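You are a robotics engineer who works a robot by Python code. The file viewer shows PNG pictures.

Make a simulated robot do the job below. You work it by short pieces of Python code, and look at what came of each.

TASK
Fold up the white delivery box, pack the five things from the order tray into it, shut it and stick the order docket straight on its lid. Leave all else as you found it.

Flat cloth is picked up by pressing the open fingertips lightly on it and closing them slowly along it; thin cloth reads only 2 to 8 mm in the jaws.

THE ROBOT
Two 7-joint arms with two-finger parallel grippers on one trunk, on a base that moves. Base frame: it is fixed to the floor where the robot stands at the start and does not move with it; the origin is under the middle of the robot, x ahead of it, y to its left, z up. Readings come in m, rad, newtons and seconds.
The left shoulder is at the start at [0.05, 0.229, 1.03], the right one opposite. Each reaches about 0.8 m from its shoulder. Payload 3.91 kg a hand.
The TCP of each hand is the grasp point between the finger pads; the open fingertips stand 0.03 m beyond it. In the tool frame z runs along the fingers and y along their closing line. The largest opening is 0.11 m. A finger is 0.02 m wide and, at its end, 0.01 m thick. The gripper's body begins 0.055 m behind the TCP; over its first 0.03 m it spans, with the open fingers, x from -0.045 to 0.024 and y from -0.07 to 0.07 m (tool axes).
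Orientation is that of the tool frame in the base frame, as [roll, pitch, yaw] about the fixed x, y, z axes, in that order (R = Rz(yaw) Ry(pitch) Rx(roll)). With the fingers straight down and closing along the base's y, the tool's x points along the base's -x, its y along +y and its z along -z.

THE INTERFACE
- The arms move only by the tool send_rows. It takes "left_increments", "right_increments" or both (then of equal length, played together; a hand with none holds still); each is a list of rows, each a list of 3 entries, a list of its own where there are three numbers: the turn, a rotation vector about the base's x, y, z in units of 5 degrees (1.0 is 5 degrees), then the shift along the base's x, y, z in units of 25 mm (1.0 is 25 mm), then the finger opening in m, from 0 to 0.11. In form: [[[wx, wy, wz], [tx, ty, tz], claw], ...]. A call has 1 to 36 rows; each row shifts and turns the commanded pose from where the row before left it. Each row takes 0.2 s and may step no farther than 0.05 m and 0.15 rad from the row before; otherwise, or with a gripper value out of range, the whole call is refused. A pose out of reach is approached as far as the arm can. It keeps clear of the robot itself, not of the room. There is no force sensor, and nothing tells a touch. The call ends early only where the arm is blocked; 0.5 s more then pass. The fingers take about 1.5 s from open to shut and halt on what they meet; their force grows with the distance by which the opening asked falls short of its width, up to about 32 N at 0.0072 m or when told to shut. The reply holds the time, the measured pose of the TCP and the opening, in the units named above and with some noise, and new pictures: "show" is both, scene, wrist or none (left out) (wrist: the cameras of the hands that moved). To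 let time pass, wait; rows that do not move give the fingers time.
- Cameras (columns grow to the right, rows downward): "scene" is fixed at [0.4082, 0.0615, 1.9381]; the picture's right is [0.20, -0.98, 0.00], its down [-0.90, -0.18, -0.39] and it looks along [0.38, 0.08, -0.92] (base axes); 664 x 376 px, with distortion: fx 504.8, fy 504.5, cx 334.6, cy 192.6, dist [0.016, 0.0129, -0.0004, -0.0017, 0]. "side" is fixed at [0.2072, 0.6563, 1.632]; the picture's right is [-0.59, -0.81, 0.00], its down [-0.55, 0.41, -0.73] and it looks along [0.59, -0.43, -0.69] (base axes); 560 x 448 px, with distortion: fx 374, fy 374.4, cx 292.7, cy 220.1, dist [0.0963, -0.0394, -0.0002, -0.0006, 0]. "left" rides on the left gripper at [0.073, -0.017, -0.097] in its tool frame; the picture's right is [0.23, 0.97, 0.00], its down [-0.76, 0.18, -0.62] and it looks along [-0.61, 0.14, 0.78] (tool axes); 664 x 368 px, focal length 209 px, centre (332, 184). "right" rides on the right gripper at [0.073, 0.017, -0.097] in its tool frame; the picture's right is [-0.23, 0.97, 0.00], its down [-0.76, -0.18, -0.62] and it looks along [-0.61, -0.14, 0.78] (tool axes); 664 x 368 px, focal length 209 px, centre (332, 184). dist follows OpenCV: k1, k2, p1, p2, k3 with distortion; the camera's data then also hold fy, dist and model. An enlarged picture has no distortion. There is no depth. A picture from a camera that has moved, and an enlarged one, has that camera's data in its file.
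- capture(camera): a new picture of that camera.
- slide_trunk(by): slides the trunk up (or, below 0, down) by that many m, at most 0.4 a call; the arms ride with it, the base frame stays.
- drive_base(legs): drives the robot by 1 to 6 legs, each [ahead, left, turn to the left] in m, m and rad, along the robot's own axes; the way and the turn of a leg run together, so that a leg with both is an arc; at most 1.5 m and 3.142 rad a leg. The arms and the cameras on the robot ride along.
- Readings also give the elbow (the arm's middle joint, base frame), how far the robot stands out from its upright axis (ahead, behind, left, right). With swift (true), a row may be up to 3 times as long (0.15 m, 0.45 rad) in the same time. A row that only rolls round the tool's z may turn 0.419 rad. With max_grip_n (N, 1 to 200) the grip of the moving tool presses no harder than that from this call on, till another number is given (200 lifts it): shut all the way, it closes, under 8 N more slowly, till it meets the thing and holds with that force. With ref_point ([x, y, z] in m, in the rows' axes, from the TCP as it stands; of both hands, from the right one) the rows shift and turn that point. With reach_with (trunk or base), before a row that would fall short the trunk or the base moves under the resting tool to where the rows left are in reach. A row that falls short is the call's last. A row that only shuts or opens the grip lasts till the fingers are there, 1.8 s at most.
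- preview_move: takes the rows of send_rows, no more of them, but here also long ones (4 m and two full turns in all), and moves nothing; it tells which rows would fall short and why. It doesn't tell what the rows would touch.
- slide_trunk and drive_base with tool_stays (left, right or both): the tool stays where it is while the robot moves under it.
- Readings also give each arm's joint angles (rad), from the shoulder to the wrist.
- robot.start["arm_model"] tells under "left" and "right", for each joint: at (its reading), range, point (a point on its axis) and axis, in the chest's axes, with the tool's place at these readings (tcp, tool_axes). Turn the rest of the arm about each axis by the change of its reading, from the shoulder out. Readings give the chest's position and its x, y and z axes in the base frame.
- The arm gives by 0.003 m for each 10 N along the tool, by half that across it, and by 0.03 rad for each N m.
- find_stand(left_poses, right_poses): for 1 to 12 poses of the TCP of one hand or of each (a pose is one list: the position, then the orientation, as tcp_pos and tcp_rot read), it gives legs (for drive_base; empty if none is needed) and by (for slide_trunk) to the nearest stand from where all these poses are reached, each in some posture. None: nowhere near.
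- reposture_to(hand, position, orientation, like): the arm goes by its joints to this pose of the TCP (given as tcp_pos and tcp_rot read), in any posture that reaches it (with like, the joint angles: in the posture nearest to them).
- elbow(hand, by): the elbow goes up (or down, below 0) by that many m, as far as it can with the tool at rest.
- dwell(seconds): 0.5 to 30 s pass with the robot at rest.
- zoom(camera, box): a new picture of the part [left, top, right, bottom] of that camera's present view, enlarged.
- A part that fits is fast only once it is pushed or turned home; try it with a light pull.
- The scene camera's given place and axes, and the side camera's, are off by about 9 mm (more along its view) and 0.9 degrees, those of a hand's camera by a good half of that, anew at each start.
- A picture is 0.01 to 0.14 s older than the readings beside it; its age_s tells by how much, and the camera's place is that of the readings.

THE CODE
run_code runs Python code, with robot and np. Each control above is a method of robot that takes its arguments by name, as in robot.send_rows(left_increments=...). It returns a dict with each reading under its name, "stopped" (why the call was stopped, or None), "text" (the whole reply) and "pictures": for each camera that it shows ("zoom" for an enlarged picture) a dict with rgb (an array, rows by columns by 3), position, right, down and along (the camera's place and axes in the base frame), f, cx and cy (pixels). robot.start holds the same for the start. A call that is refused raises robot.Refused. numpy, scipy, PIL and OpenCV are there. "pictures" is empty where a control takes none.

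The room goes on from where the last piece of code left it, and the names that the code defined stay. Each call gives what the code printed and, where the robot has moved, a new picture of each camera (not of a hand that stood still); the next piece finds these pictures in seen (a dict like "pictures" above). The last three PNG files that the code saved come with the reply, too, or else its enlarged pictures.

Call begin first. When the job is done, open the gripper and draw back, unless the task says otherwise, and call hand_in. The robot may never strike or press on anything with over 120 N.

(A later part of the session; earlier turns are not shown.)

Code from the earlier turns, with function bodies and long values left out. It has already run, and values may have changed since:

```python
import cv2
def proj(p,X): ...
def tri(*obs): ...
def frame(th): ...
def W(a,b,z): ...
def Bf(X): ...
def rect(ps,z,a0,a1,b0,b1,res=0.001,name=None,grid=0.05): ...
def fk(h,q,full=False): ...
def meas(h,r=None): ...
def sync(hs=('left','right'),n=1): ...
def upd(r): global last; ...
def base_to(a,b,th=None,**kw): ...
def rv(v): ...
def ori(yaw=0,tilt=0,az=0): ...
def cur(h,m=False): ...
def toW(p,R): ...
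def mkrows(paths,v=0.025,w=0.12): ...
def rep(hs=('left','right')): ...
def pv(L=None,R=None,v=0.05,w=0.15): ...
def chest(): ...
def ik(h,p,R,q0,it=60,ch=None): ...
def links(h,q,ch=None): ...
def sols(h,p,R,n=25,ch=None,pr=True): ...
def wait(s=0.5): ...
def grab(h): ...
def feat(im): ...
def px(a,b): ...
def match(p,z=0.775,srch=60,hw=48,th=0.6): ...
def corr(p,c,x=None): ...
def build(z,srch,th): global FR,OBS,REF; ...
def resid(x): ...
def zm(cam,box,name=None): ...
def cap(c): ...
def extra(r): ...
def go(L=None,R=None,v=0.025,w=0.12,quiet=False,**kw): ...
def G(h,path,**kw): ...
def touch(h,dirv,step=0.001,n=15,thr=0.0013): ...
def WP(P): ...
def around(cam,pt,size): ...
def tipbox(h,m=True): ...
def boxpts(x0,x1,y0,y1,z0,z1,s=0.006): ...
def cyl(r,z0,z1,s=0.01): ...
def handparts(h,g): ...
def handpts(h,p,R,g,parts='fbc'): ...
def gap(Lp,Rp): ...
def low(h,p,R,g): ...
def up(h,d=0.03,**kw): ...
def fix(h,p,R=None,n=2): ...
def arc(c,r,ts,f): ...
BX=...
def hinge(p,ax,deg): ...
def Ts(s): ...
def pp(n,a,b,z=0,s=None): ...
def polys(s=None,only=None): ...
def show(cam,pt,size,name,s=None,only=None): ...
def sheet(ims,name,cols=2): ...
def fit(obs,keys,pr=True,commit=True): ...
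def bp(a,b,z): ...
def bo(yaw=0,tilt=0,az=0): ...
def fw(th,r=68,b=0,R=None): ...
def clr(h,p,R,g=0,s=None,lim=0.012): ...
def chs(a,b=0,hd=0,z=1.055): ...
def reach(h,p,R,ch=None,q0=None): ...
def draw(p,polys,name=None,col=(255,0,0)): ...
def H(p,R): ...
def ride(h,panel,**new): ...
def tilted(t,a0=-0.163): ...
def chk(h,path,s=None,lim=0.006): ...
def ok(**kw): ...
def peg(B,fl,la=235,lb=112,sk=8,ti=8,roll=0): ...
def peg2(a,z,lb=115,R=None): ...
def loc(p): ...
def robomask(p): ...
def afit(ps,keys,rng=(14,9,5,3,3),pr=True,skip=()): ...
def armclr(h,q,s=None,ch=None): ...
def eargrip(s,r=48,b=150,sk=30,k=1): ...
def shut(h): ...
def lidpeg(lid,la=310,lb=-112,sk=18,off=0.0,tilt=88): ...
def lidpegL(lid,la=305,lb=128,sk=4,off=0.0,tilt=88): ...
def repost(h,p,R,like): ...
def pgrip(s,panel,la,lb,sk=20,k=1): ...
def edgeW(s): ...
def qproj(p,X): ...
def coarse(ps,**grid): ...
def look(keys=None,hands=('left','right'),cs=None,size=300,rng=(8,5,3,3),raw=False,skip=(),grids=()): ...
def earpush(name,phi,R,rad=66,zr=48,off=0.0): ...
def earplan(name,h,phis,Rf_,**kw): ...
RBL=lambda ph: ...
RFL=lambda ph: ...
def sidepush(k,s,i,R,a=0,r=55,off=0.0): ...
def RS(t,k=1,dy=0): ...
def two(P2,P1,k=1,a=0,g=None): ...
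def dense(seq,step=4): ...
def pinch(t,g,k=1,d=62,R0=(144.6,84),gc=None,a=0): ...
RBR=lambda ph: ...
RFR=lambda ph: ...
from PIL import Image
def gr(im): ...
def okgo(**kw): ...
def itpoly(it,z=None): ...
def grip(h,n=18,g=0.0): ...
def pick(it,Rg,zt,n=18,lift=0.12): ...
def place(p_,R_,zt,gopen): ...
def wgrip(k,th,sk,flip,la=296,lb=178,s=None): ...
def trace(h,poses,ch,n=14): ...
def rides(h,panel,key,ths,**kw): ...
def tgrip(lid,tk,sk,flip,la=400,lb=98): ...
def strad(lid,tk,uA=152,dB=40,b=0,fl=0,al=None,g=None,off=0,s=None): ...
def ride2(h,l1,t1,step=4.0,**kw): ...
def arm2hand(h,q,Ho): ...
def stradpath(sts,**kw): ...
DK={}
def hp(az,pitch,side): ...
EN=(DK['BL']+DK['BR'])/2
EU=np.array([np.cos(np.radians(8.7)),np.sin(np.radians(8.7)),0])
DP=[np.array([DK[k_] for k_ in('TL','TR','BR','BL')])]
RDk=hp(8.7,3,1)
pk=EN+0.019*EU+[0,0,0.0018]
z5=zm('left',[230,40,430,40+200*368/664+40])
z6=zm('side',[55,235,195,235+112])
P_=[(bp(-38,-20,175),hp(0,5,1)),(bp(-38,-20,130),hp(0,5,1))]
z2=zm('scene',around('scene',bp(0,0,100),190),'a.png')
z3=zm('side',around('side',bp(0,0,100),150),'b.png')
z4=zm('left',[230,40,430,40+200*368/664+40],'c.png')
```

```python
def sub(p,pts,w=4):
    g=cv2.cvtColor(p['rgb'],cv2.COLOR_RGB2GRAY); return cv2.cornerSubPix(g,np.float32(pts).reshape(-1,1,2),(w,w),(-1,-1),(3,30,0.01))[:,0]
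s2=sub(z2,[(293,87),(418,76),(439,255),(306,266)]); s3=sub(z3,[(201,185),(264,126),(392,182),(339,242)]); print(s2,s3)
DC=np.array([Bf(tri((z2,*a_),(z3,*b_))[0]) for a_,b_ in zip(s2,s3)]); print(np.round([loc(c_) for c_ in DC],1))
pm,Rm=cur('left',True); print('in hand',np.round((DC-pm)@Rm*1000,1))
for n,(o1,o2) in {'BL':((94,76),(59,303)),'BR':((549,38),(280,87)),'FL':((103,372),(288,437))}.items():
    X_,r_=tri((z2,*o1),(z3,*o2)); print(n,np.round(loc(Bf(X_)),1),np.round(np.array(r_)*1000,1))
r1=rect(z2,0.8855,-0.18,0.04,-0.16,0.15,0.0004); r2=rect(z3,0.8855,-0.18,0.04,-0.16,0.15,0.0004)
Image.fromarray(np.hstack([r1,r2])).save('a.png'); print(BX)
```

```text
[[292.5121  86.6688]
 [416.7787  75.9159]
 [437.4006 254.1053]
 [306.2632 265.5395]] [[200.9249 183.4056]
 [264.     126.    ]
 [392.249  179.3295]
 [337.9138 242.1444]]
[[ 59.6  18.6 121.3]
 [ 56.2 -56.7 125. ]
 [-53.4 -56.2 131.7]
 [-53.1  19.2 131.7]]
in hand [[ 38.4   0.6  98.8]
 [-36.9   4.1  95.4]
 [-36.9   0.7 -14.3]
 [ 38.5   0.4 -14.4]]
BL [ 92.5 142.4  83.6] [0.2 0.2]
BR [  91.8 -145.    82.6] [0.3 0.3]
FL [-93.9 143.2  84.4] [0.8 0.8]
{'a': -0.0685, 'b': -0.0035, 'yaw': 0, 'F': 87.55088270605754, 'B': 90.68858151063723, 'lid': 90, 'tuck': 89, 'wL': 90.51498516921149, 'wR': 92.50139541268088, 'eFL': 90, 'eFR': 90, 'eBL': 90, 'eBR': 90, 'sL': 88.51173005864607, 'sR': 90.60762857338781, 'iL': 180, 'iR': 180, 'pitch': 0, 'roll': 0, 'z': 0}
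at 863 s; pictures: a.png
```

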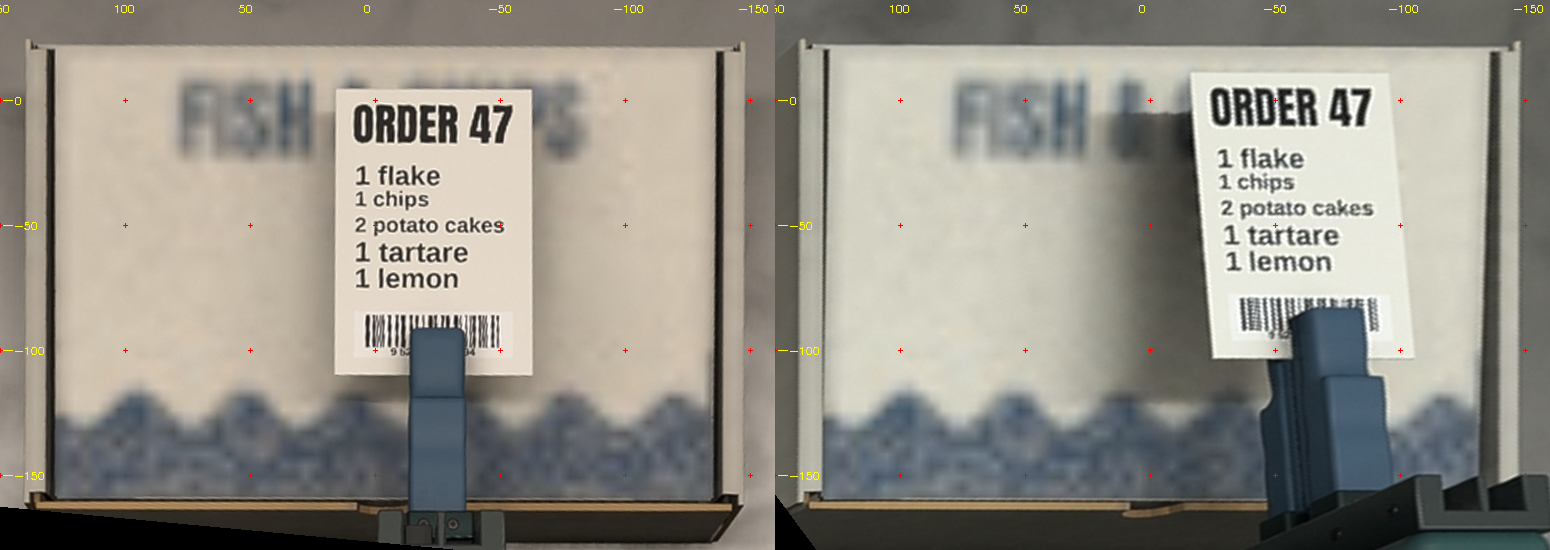

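```python
BX.update(a=-0.069,b=-0.0045,yaw=-0.15)
RD8=hp(-0.15,8,1); far=bp(57,-20.3,87.5)
pt=far-RD8@np.array([0.0008,0.0005,0.0985]); print(loc(pt),clr('left',pt-[0,0,0.004],RD8,0.008))
okgo(L=[(pt+[0,0,0.012],RD8)],v=0.008); wait(); fix('left',pt+[0,0,0.012],RD8)
go(L=[(cur('left')[0]-[0,0,0.011],)],v=0.003); wait(); fix('left',pt,RD8,n=1); wait(); rep(['left']); print(loc(cur('left',True)[0]))
z2=zm('scene',around('scene',bp(0,0,90),190)); z4=zm('left',[230,40,430,40+200*368/664+40],'c.png')
rect(z2,0.893,-0.18,0.04,-0.16,0.15,0.0004,'a.png')
```

```text
[-40.611  -21.1    100.7134] {'f:F': 2, 'f:lid': 1, 'f:tuck': 3}
1 every row is in reach
  left tip [-108.3  -24.7  913.4] err [1.4 0.8 0.2] rot [-0.2 -0.1  0. ] g 0.0 q [ 1.41  0.37 -1.71  2.01 -0.07 -1.65  0.13] elb [-0.32  0.27  0.98]
  left tip [-110.   -24.4  900. ] err [0.1 0.1 0.3] rot [-0.1 -0.2 -0. ] g 0.0 q [ 1.4   0.37 -1.75  2.   -0.1  -1.64  0.16] elb [-0.32  0.27  0.98]
  left tip [-108.   -25.2  901.5] err [1.6 0.2 0.6] rot [ 0.1 -0.3 -0.1] g 0.0 q [ 1.4   0.37 -1.75  2.   -0.1  -1.64  0.15] elb [-0.32  0.27  0.98]
[-38.9927 -20.7582 100.9671]
at 869 s; pictures: scene, left, side, c.png, a.png
```

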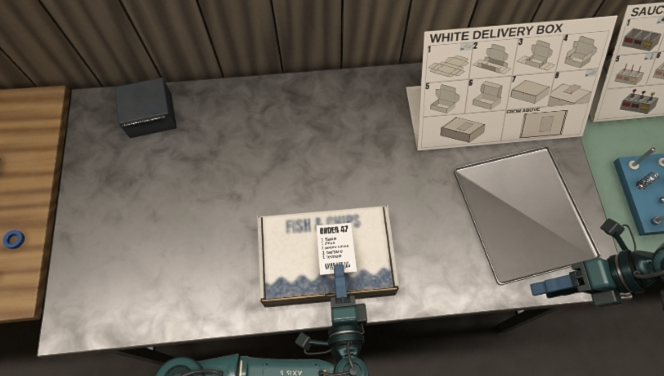

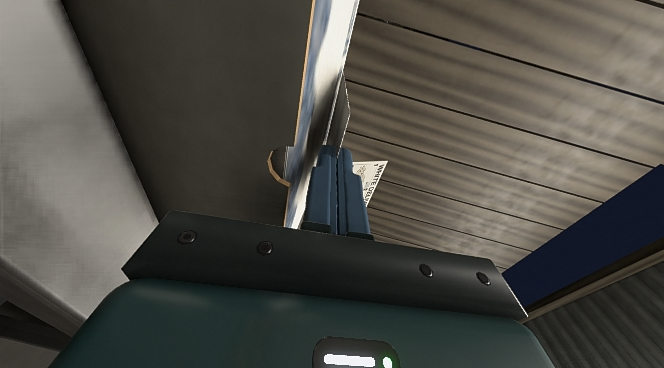

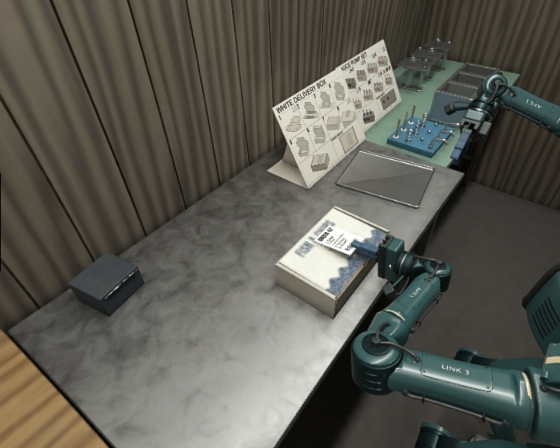

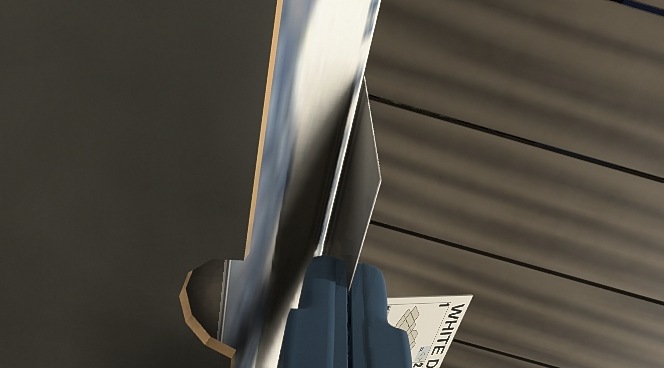

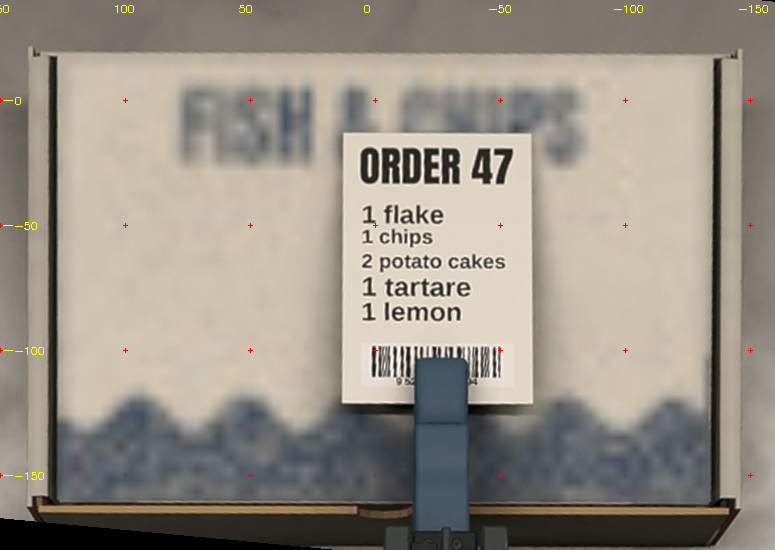

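```python
go(L=[(cur('left')[0]+[-0.0008,0,-0.0035],)],v=0.001); wait(); rep(['left']); print(loc(cur('left',True)[0]))
def dpic():
    z2=zm('scene',around('scene',bp(0,-20,90),112)); z4=zm('left',[230,40,430,40+200*368/664+40])
    return [rect(z2,0.885,-0.145,0.005,-0.10,0.05,0.0003),z4['rgb']]
I1=dpic()
go(L=[(None,None,0.005)]); wait(); rep(['left']); I2=dpic()
p_,R_=cur('left'); go(L=[(p_-0.003*R_[:,2],)],v=0.001); wait(); rep(['left']); I3=dpic()
Image.fromarray(np.hstack([I1[0],I2[0],I3[0]])).save('a.png'); Image.fromarray(np.hstack([I_[1][:,180:480] for I_ in (I1,I2,I3)])).save('b.png')
```

```text
left tip [-109.7  -25.2  898.8] err [0.8 0.2 1.4] rot [ 0.2 -0.5 -0.3] g 0.0 q [ 1.4   0.37 -1.75  2.   -0.1  -1.64  0.16] elb [-0.32  0.27  0.98]
  left tip [-109.7  -25.1  898.9] err [0.8 0.3 1.6] rot [ 0.1 -0.  -0.1] g 0.0 q [ 1.4   0.37 -1.75  2.   -0.1  -1.64  0.15] elb [-0.32  0.27  0.98]
[-40.6613 -20.6816  98.4186]
  left tip [-109.5  -24.   897.7] err [1.  1.4 0.4] rot [ 0.1 -0.  -0.1] g 4.0 q [ 1.39  0.37 -1.75  2.   -0.1  -1.64  0.16] elb [-0.32  0.27  0.98]
  left tip [-109.5  -24.1  897.9] err [1.  1.3 0.6] rot [ 0.1 -0.  -0.1] g 4.0 q [ 1.39  0.37 -1.75  2.   -0.1  -1.64  0.16] elb [-0.32  0.27  0.98]
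  left tip [-112.9  -25.5  897.5] err [ 0.6 -0.1 -0.3] rot [ 0.1 -0.  -0.1] g 4.0 q [ 1.39  0.37 -1.75  2.   -0.1  -1.65  0.16] elb [-0.32  0.27  0.98]
  left tip [-112.8  -25.4  897.4] err [ 0.6 -0.  -0.4] rot [ 0.1 -0.  -0.1] g 4.0 q [ 1.39  0.37 -1.75  2.   -0.1  -1.65  0.16] elb [-0.32  0.27  0.98]
at 873 s; pictures: scene, left, side, a.png, b.png
```

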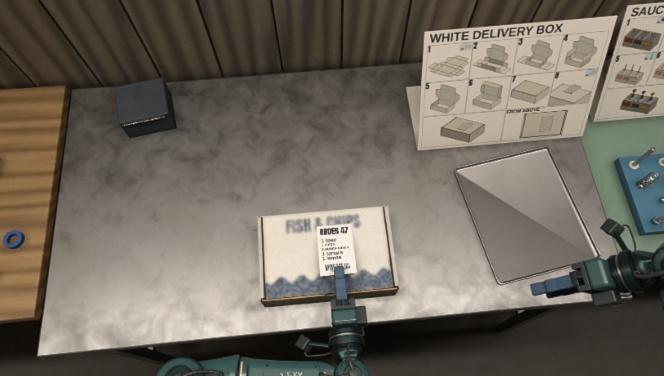

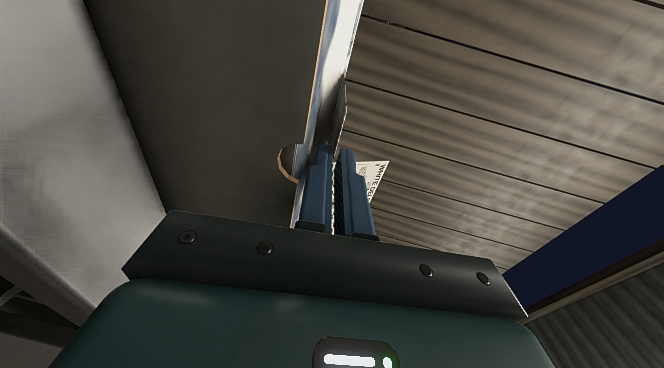

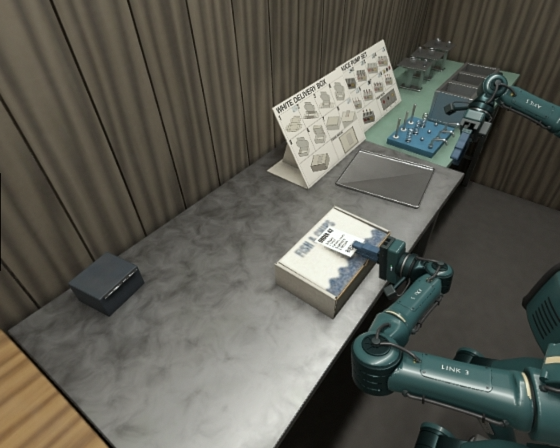

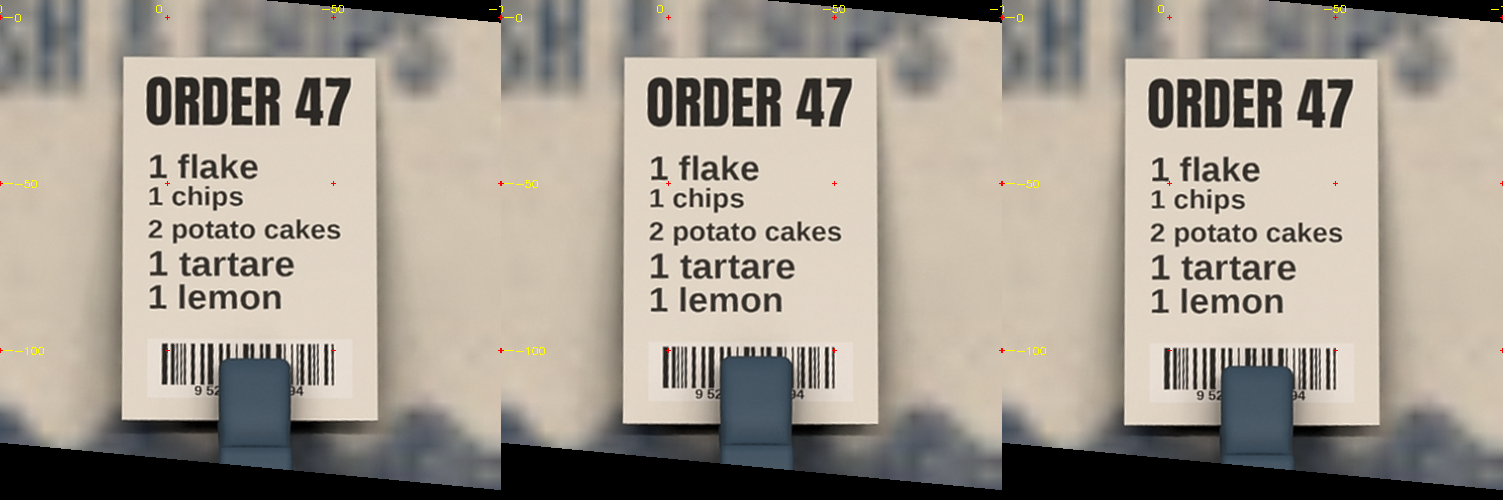

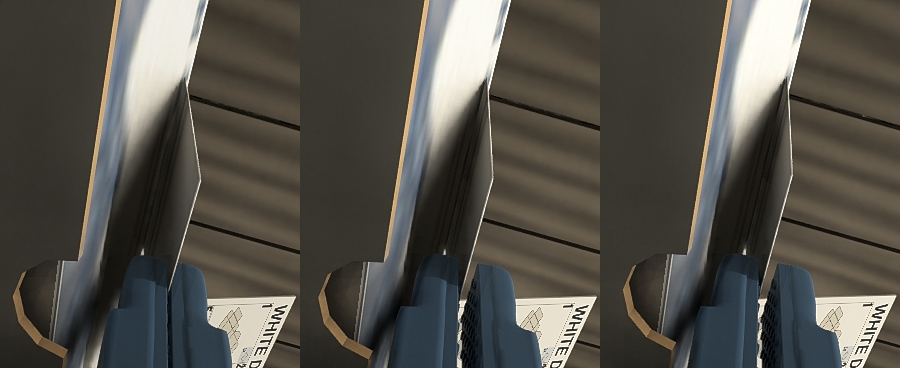

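```python
p_,R_=cur('left'); go(L=[(p_-0.006*R_[:,2],)],v=0.001); wait(); I1=dpic()
p_,R_=cur('left'); go(L=[(p_-0.014*R_[:,2],)],v=0.0015); wait(); I2=dpic()
p_,R_=cur('left'); go(L=[(p_-0.05*R_[:,2]+[0,0,0.01],)],v=0.01); wait(); I3=dpic()
Image.fromarray(np.hstack([I1[0],I2[0],I3[0]])).save('a.png'); Image.fromarray(np.hstack([I_[1][:,130:480] for I_ in (I1,I2,I3)])).save('b.png')
```

```text
left tip [-117.5  -25.7  900.1] err [ 1.8 -0.4  1.5] rot [ 0.1 -0.  -0.1] g 4.0 q [ 1.39  0.37 -1.75  2.02 -0.1  -1.67  0.15] elb [-0.32  0.27  0.98]
  left tip [-131.9  -25.4  900.6] err [ 1.3 -0.  -0. ] rot [ 0.1 -0.  -0.1] g 4.0 q [ 1.38  0.36 -1.75  2.07 -0.11 -1.72  0.15] elb [-0.32  0.27  0.97]
  left tip [-182.3  -25.4  918.5] err [ 0.4 -0.1  0.7] rot [ 0.1 -0.  -0.1] g 4.0 q [ 1.38  0.34 -1.74  2.22 -0.11 -1.9   0.12] elb [-0.32  0.27  0.98]
at 880 s; pictures: scene, left, side, a.png, b.png
```

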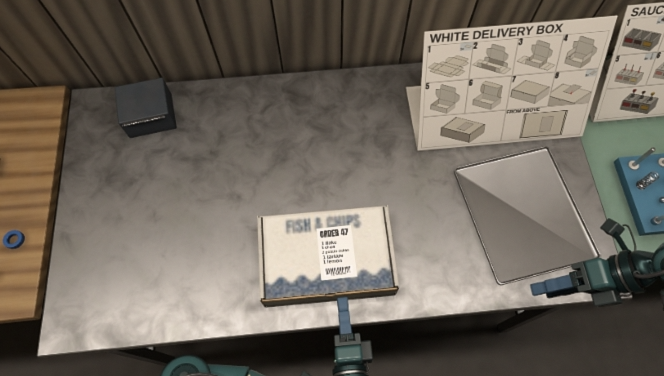

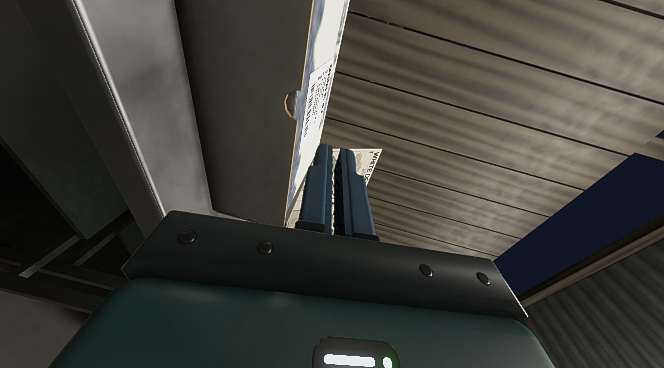

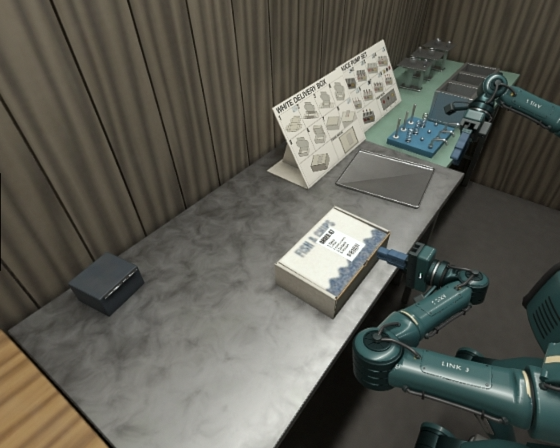

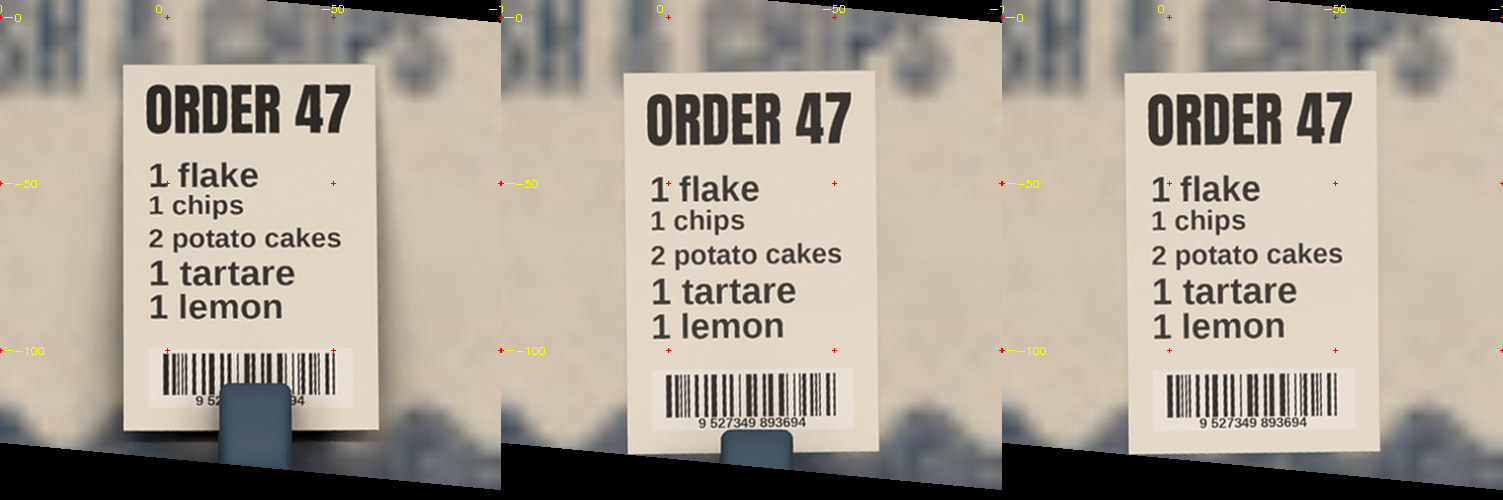

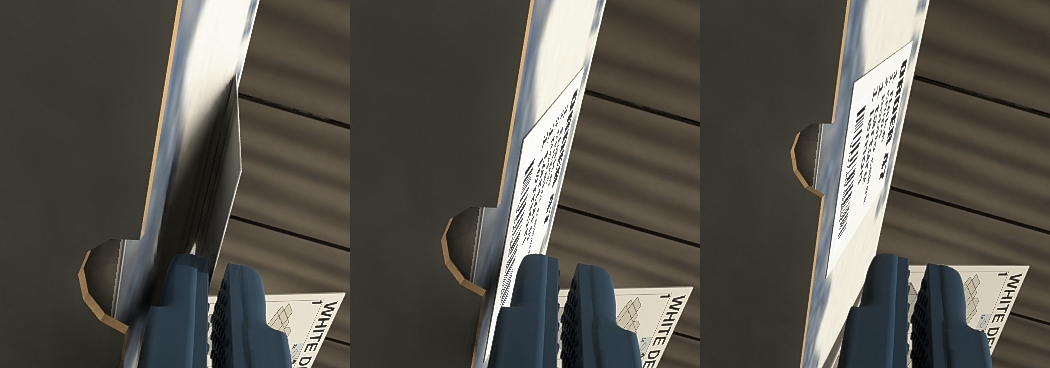

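```python
P_=[((-0.17,0.0,0.99),),((-0.10,0.30,1.02),hp(0,15,1),0.04)]
assert not chk('left',P_); okgo(L=P_)
base_to(-0.59,-0.02); wait(); sync()
P_=[((-0.10,-0.18,0.99),bo(-180,15,90),0.0),(bp(-4,-21,130),bo(-180)),(bp(-4,-21,95),)]
assert not chk('right',P_); okgo(R=P_); wait(); fix('right',bp(-4,-21,91),bo(-180)); wait(); rep()
print(touch('right',(0,0,-1),n=12,thr=0.0016))
```

```text
chk 20 []
9 every row is in reach
  left tip [-100.3  300.8 1022.8] err [-0.3  0.8  2.8] rot [-0.1 -0.4 -0.2] g 40.1 q [ 1.58  1.44 -1.42  2.15  0.57 -0.82 -0.44] elb [-0.55  0.48  1.04]
base [-0.5881 -0.0201  0.    ] 0.1336307017223609
  chk 20 []
9 every row is in reach
  right tip [-73.2 -25.3 895.5] err [-0.1  0.2  0. ] rot [-0.1  0.3 -0.3] g 0.0 q [ 1.91  0.13 -1.84  1.23 -1.17  1.49  1.03] elb [-0.24 -0.27  1.13]
  left tip [ -24.6  329.7 1022.1] err [ 0.1 -0.   0. ] rot [0. 0. 0.] g 40.1 q [ 1.58  1.44 -1.42  2.15  0.58 -0.82 -0.45] elb [-0.47  0.51  1.04]
  right tip [-73.1 -25.6 891.5] err [-0.2  0.3  0.5] rot [-0.  -0.1 -0.1] g 0.0 q [ 1.91  0.14 -1.85  1.24 -1.18  1.47  1.04] elb [-0.24 -0.27  1.13]
right [(890.0, -0.5), (889.3, -0.2), (888.0, -0.5), (887.4, -0.1), (886.4, -0.1), (884.1, -1.4), (884.3, -0.2), (884.2, 0.7), (884.1, 1.6)]
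[-0.0717 -0.0257  0.8841]
at 895 s; pictures: scene, right, left, side
```

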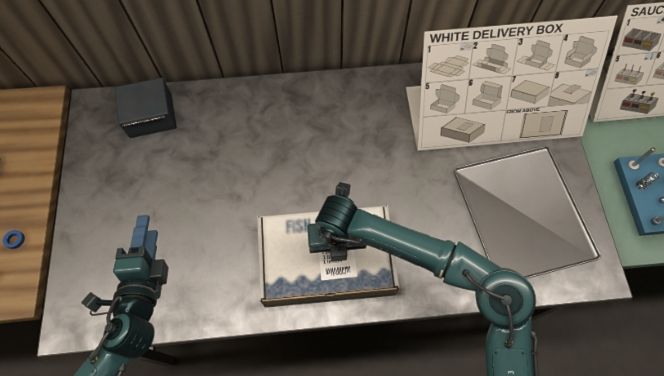

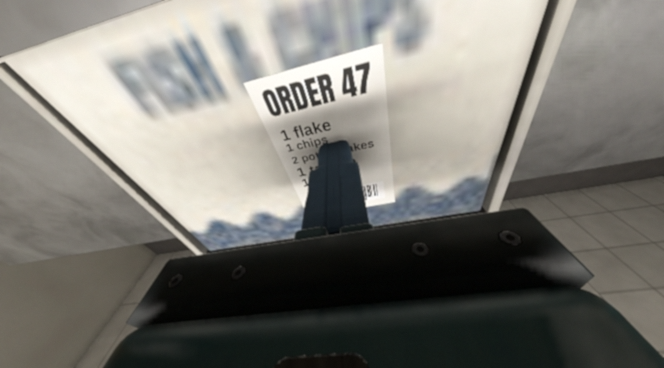

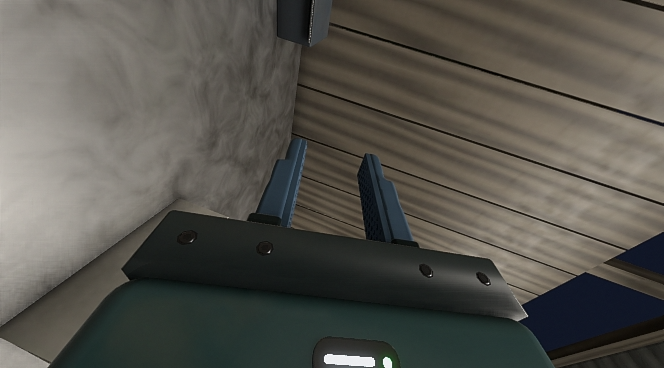

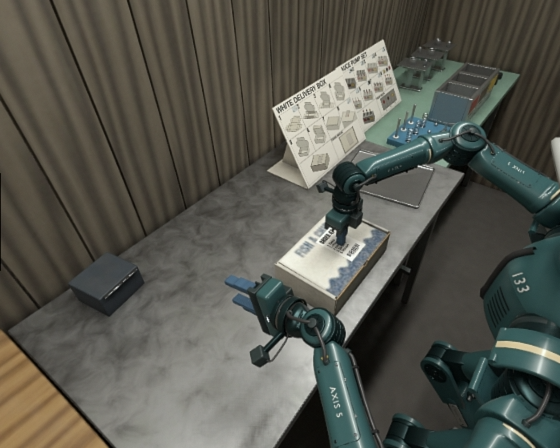

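```python
up('right',-0.0032,v=0.001); wait(2); rep(['right'])
up('right',0.015,v=0.004)
for a_,zs in((36,0.8848),(-4,0.8842),(-44,0.8835)):
    q_=bp(a_,-21,93); go(R=[(q_,bo(-180),0.044)],v=0.012,quiet=True); wait(); fix('right',q_,bo(-180),n=1)
    e_=cur('right',True)[0][2]-cur('right')[0][2]
    go(R=[(cur('right')[0]+[0,0,zs-0.0045-cur('right',True)[0][2]],)],v=0.002); wait(1.5); rep(['right'])
    up('right',0.015,v=0.004,quiet=True)
up('right',0.05,v=0.015); wait()
t3=cap('right'); rect(t3,0.884,-0.18,0.04,-0.16,0.15,0.0004,'a.png')
```

```text
right tip [-71.7 -25.7 884. ] err [1.2 0.2 5.2] rot [ 0.1  0.1 -0.1] g 0.0 q [ 1.9   0.14 -1.85  1.24 -1.19  1.46  1.04] elb [-0.24 -0.27  1.13]
  right tip [-71.6 -25.7 884. ] err [1.3 0.2 5.2] rot [ 0.1 -0.1 -0.1] g 0.0 q [ 1.9   0.14 -1.85  1.24 -1.19  1.46  1.04] elb [-0.24 -0.27  1.13]
  right tip [-74.  -25.6 894.3] err [-1.1  0.3  0.5] rot [ 0.   0.3 -0.1] g 0.0 q [ 1.91  0.13 -1.84  1.23 -1.18  1.48  1.03] elb [-0.24 -0.27  1.13]
  right tip [-32.  -24.2 885.3] err [-0.1  0.8  5.3] rot [ 0.2 -0.4 -0.2] g 44.0 q [ 1.85  0.05 -1.85  1.   -1.2   1.5   0.9 ] elb [-0.24 -0.25  1.12]
  right tip [-32.1 -24.2 885.3] err [-0.1  0.8  5.3] rot [ 0.2 -0.4 -0.2] g 44.0 q [ 1.85  0.05 -1.85  1.   -1.2   1.5   0.9 ] elb [-0.24 -0.25  1.12]
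  right tip [-74.  -25.6 885.1] err [-0.9  0.9  5.2] rot [ 0.2 -0.  -0.5] g 44.1 q [ 1.89  0.14 -1.84  1.24 -1.2   1.47  1.04] elb [-0.24 -0.27  1.13]
  right tip [-74.1 -25.5 885.1] err [-1.   1.   5.2] rot [ 0.2 -0.  -0.5] g 44.1 q [ 1.89  0.14 -1.84  1.25 -1.2   1.47  1.04] elb [-0.24 -0.27  1.13]
  right tip [-112.3  -26.   882.1] err [-0.5 -0.8  3.2] rot [ 0.1 -0.1 -0.3] g 44.1 q [ 1.93  0.19 -1.85  1.44 -1.19  1.42  1.17] elb [-0.25 -0.29  1.14]
  right tip [-112.3  -26.   882. ] err [-0.5 -0.8  3.1] rot [ 0.1 -0.1 -0.3] g 44.1 q [ 1.93  0.19 -1.85  1.44 -1.19  1.42  1.17] elb [-0.25 -0.29  1.14]
  right tip [-112.   -24.3  944.6] err [-0.2  0.9  0.7] rot [ 0.1  0.3 -0.2] g 44.1 q [ 2.02  0.19 -1.78  1.37 -1.12  1.54  1.13] elb [-0.26 -0.29  1.16]
at 920 s; pictures: scene, right, side, a.png
```

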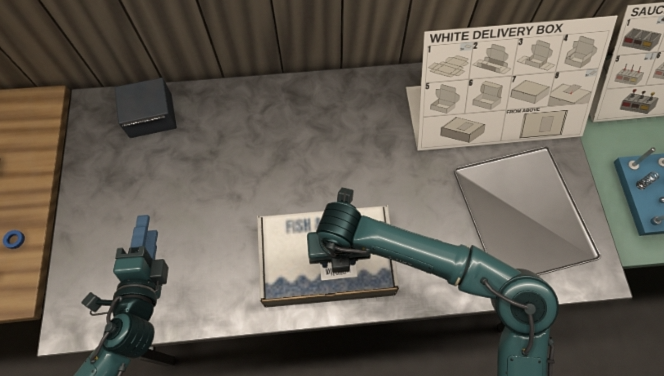

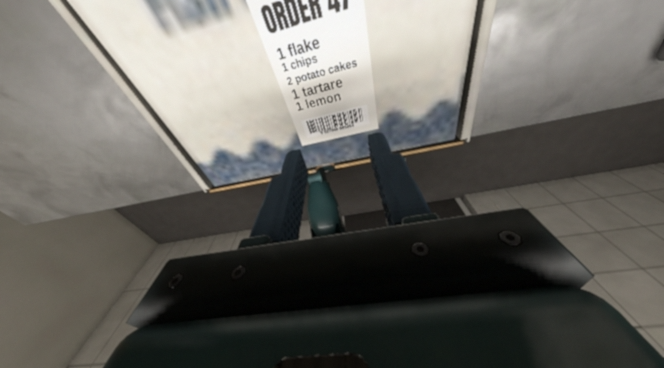

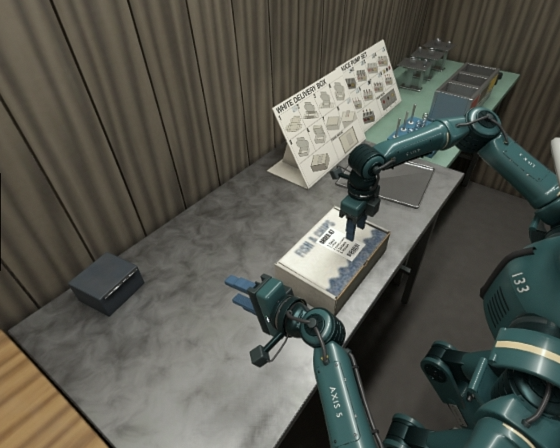

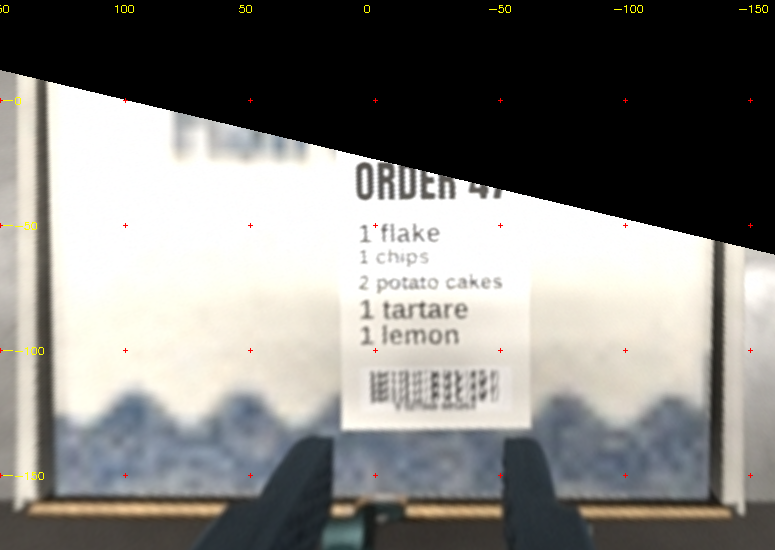

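```python
rep()
def away():
    okgo(R=[(bp(-4,-21,140),bo(-180)),((-0.10,-0.24,0.98),bo(-180,15,90))],quiet=True); wait()
def lidpic():
    z_=zm('scene',around('scene',bp(0,0,85),190)); return rect(z_,0.884,-0.18,0.04,-0.16,0.15,0.0004)
away(); J1=lidpic()
okgo(R=[(bp(-10,-21,140),bo(-180),0.044),(bp(-10,-21,93),)],quiet=True); wait(); fix('right',bp(-10,-21,89),bo(-180)); wait()
touch('right',(0,0,-1),n=9,thr=0.0009)
go(R=[(cur('right')[0]+[0.006,0,0],)],v=0.001); wait(); rep(['right'])
up('right',0.015,v=0.004,quiet=True); away(); J2=lidpic()
Image.fromarray(np.hstack([J1,J2])).save('a.png')
def shift(A_,B_,r0,r1,c0,c1):
    ga,gb=[cv2.cvtColor(I_[r0:r1,c0:c1],cv2.COLOR_RGB2GRAY).astype(np.float32) for I_ in (A_,B_)]
    return np.round(np.array(cv2.phaseCorrelate(ga,gb,cv2.createHanningWindow(ga.shape[::-1],cv2.CV_32F))[0])*0.4,2)
print('docket mm',shift(J1,J2,160,420,345,530),'box left',shift(J1,J2,400,545,10,250),'box right',shift(J1,J2,400,545,560,770))
```

```text
left tip [ -25.1  328.8 1021.3] err [-0.4 -0.9 -0.8] rot [0. 0. 0.] g 40.1 q [ 1.58  1.44 -1.42  2.15  0.59 -0.82 -0.45] elb [-0.47  0.51  1.04]
  right tip [-111.9  -24.1  944.8] err [-0.1  1.1  0.9] rot [ 0.1  0.3 -0.3] g 44.1 q [ 2.02  0.18 -1.78  1.37 -1.12  1.54  1.13] elb [-0.26 -0.29  1.16]
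6 every row is in reach
6 every row is in reach
right [(888.8, 1.0)]
  right tip [-72.6 -25.1 888.2] err [ 0.1  0.3 -0.1] rot [ 0.3 -0.  -0.2] g 44.1 q [ 1.9   0.14 -1.84  1.24 -1.19  1.47  1.03] elb [-0.24 -0.27  1.13]
  right tip [-72.8 -25.1 888.1] err [-0.1  0.4 -0.2] rot [ 0.3 -0.  -0.2] g 44.1 q [ 1.9   0.14 -1.84  1.24 -1.19  1.47  1.03] elb [-0.24 -0.27  1.13]
6 every row is in reach
docket mm [ 0. -0.] box left [-0.01  0.  ] box right [0.01 0.01]
at 935 s; pictures: scene, right, side, a.png
```

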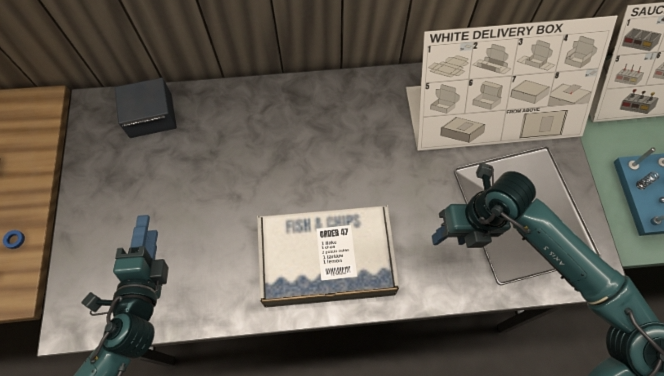

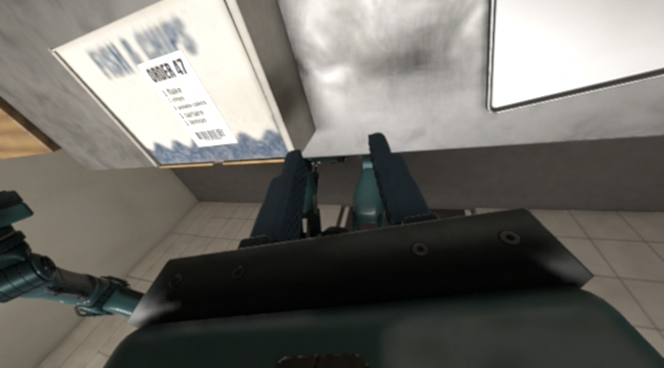

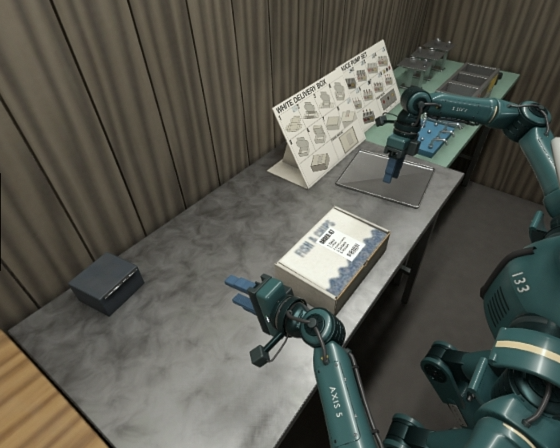

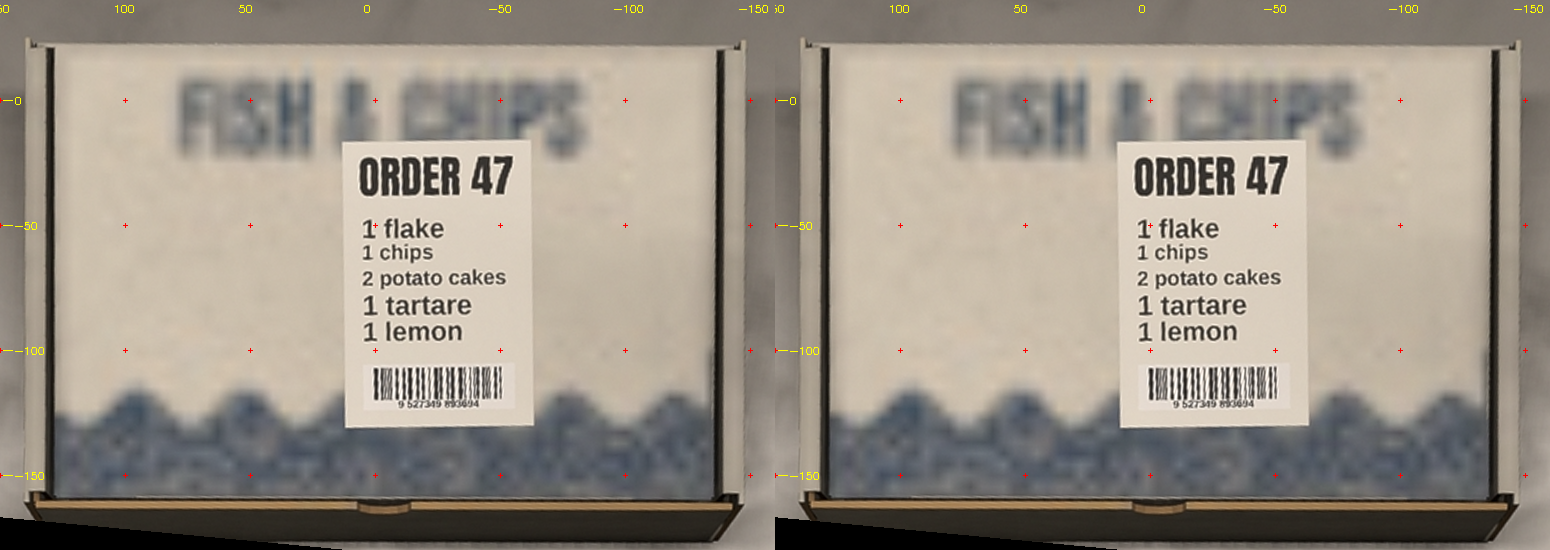

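```python
okgo(R=[(bp(-10,-21,140),bo(-180),0.044),(bp(-10,-21,93),)],quiet=True); wait(); fix('right',bp(-10,-21,89),bo(-180)); wait()
pc=cur('right')[0]; go(R=[((pc[0],pc[1],0.8830),)],v=0.001); wait(); rep(['right'])
go(R=[(cur('right')[0]+[0.007,0,0],)],v=0.001); wait(); rep(['right'])
up('right',0.015,v=0.004,quiet=True); away(); J3=lidpic()
Image.fromarray(np.hstack([J2,J3])).save('a.png')
print('docket mm',shift(J2,J3,160,420,345,530),'box left',shift(J2,J3,400,545,10,250),'box right',shift(J2,J3,400,545,560,770))
```

```text
6 every row is in reach
  right tip [-79.8 -25.6 884.3] err [ 0.5 -0.2  1.3] rot [ 0.1 -0.2 -0.2] g 44.1 q [ 1.91  0.15 -1.85  1.28 -1.19  1.45  1.06] elb [-0.24 -0.28  1.13]
  right tip [-79.8 -25.6 884.2] err [ 0.5 -0.2  1.2] rot [ 0.  -0.2 -0.2] g 44.1 q [ 1.91  0.15 -1.85  1.28 -1.19  1.45  1.06] elb [-0.24 -0.28  1.13]
  right tip [-72.  -26.2 884.2] err [ 1.4 -0.8  1.2] rot [ 0.  -0.2 -0.2] g 44.1 q [ 1.9   0.13 -1.85  1.24 -1.19  1.46  1.04] elb [-0.24 -0.27  1.13]
  right tip [-72.  -26.2 884.2] err [ 1.4 -0.8  1.2] rot [ 0.  -0.2 -0.2] g 44.1 q [ 1.9   0.13 -1.85  1.24 -1.19  1.46  1.04] elb [-0.24 -0.27  1.13]
6 every row is in reach
docket mm [ 0.   -0.04] box left [-0.01 -0.  ] box right [ 0.01 -0.03]
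at 948 s; pictures: scene, side, a.png
```

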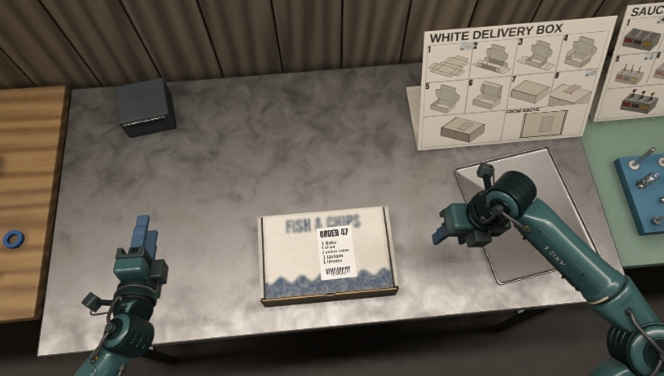

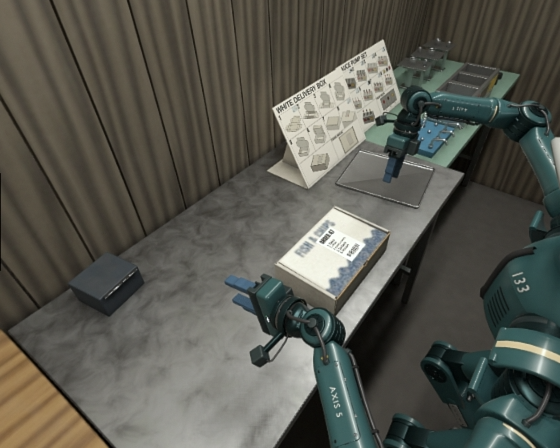

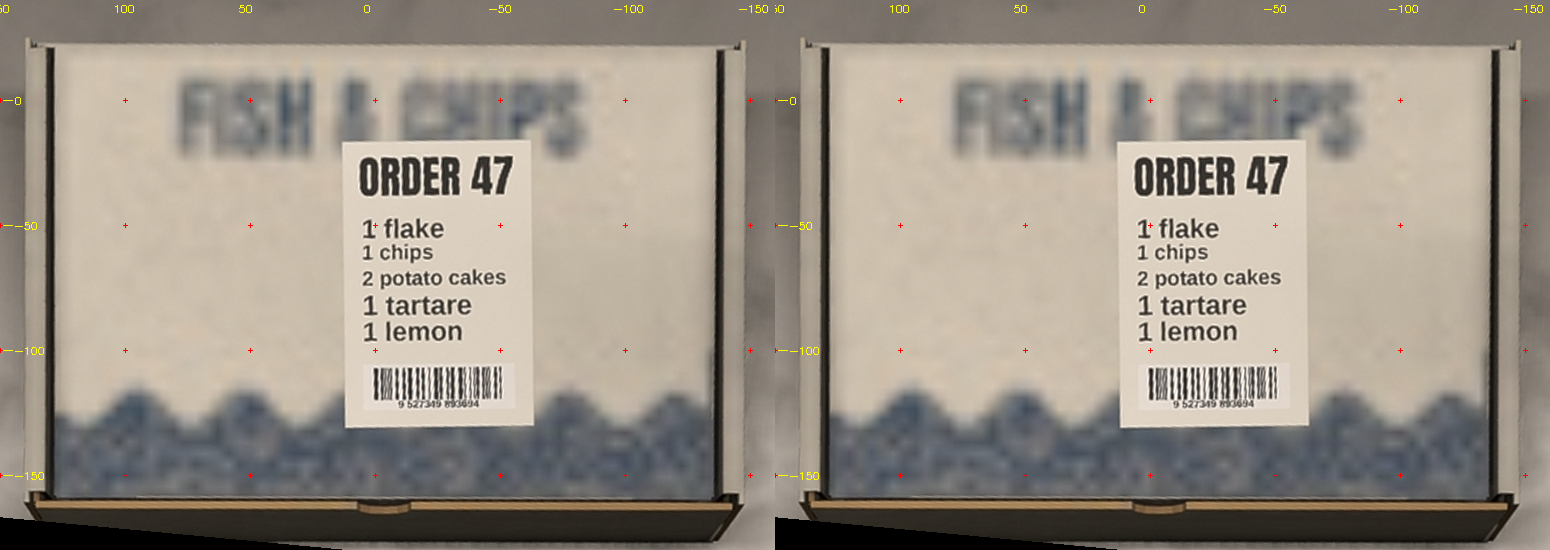

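```python
okgo(R=[(bp(-76,-21,140),bo(-180),0.0),(bp(-76,-21,92),)],quiet=True); wait(); fix('right',bp(-76,-21,88),bo(-180)); wait()
pc=cur('right')[0]; log=[]
for z_ in np.arange(0.886,0.8765,-0.001):
    go(R=[((pc[0],pc[1],z_),)],quiet=True); m_=cur('right',True)[0][2]; log.append((round(z_*1000,1),round(m_*1000,1)))
    if z_<0.883 and m_-z_>0.0014: break
print(log); wait(); rep(['right']); log=[]
for i in range(5):
    go(R=[(cur('right')[0]+[0.002,0,0],)],v=0.001,quiet=True); log.append(np.round(loc(cur('right',True)[0]),1).tolist())
print(log)
up('right',0.015,v=0.004,quiet=True); away(); J4=lidpic()
Image.fromarray(np.hstack([J3,J4])).save('a.png')
print('docket mm',shift(J3,J4,160,420,345,530),'box left',shift(J3,J4,400,545,10,250),'box right',shift(J3,J4,400,545,560,770))
```

```text
6 every row is in reach
[(np.float64(886.0), np.float64(885.9)), (np.float64(885.0), np.float64(885.7)), (np.float64(884.0), np.float64(885.5)), (np.float64(883.0), np.float64(884.3)), (np.float64(882.0), np.float64(882.7)), (np.float64(881.0), np.float64(881.6)), (np.float64(880.0), np.float64(881.5))]
  right tip [-145.   -25.3  881.5] err [ 1.9 -0.   1.5] rot [ 0.3  0.2 -0. ] g 0.1 q [ 1.97  0.23 -1.86  1.58 -1.17  1.39  1.25] elb [-0.25 -0.3   1.15]
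[[-74.2, -21.0, 81.4], [-73.3, -22.3, 82.2], [-71.9, -20.7, 81.7], [-67.1, -21.7, 80.8], [-67.3, -21.6, 81.9]]
7 every row is in reach
docket mm [-0.05 -4.1 ] box left [ 1.2  -0.97] box right [ 0.1  -0.12]
at 964 s; pictures: scene, right, side, a.png
```

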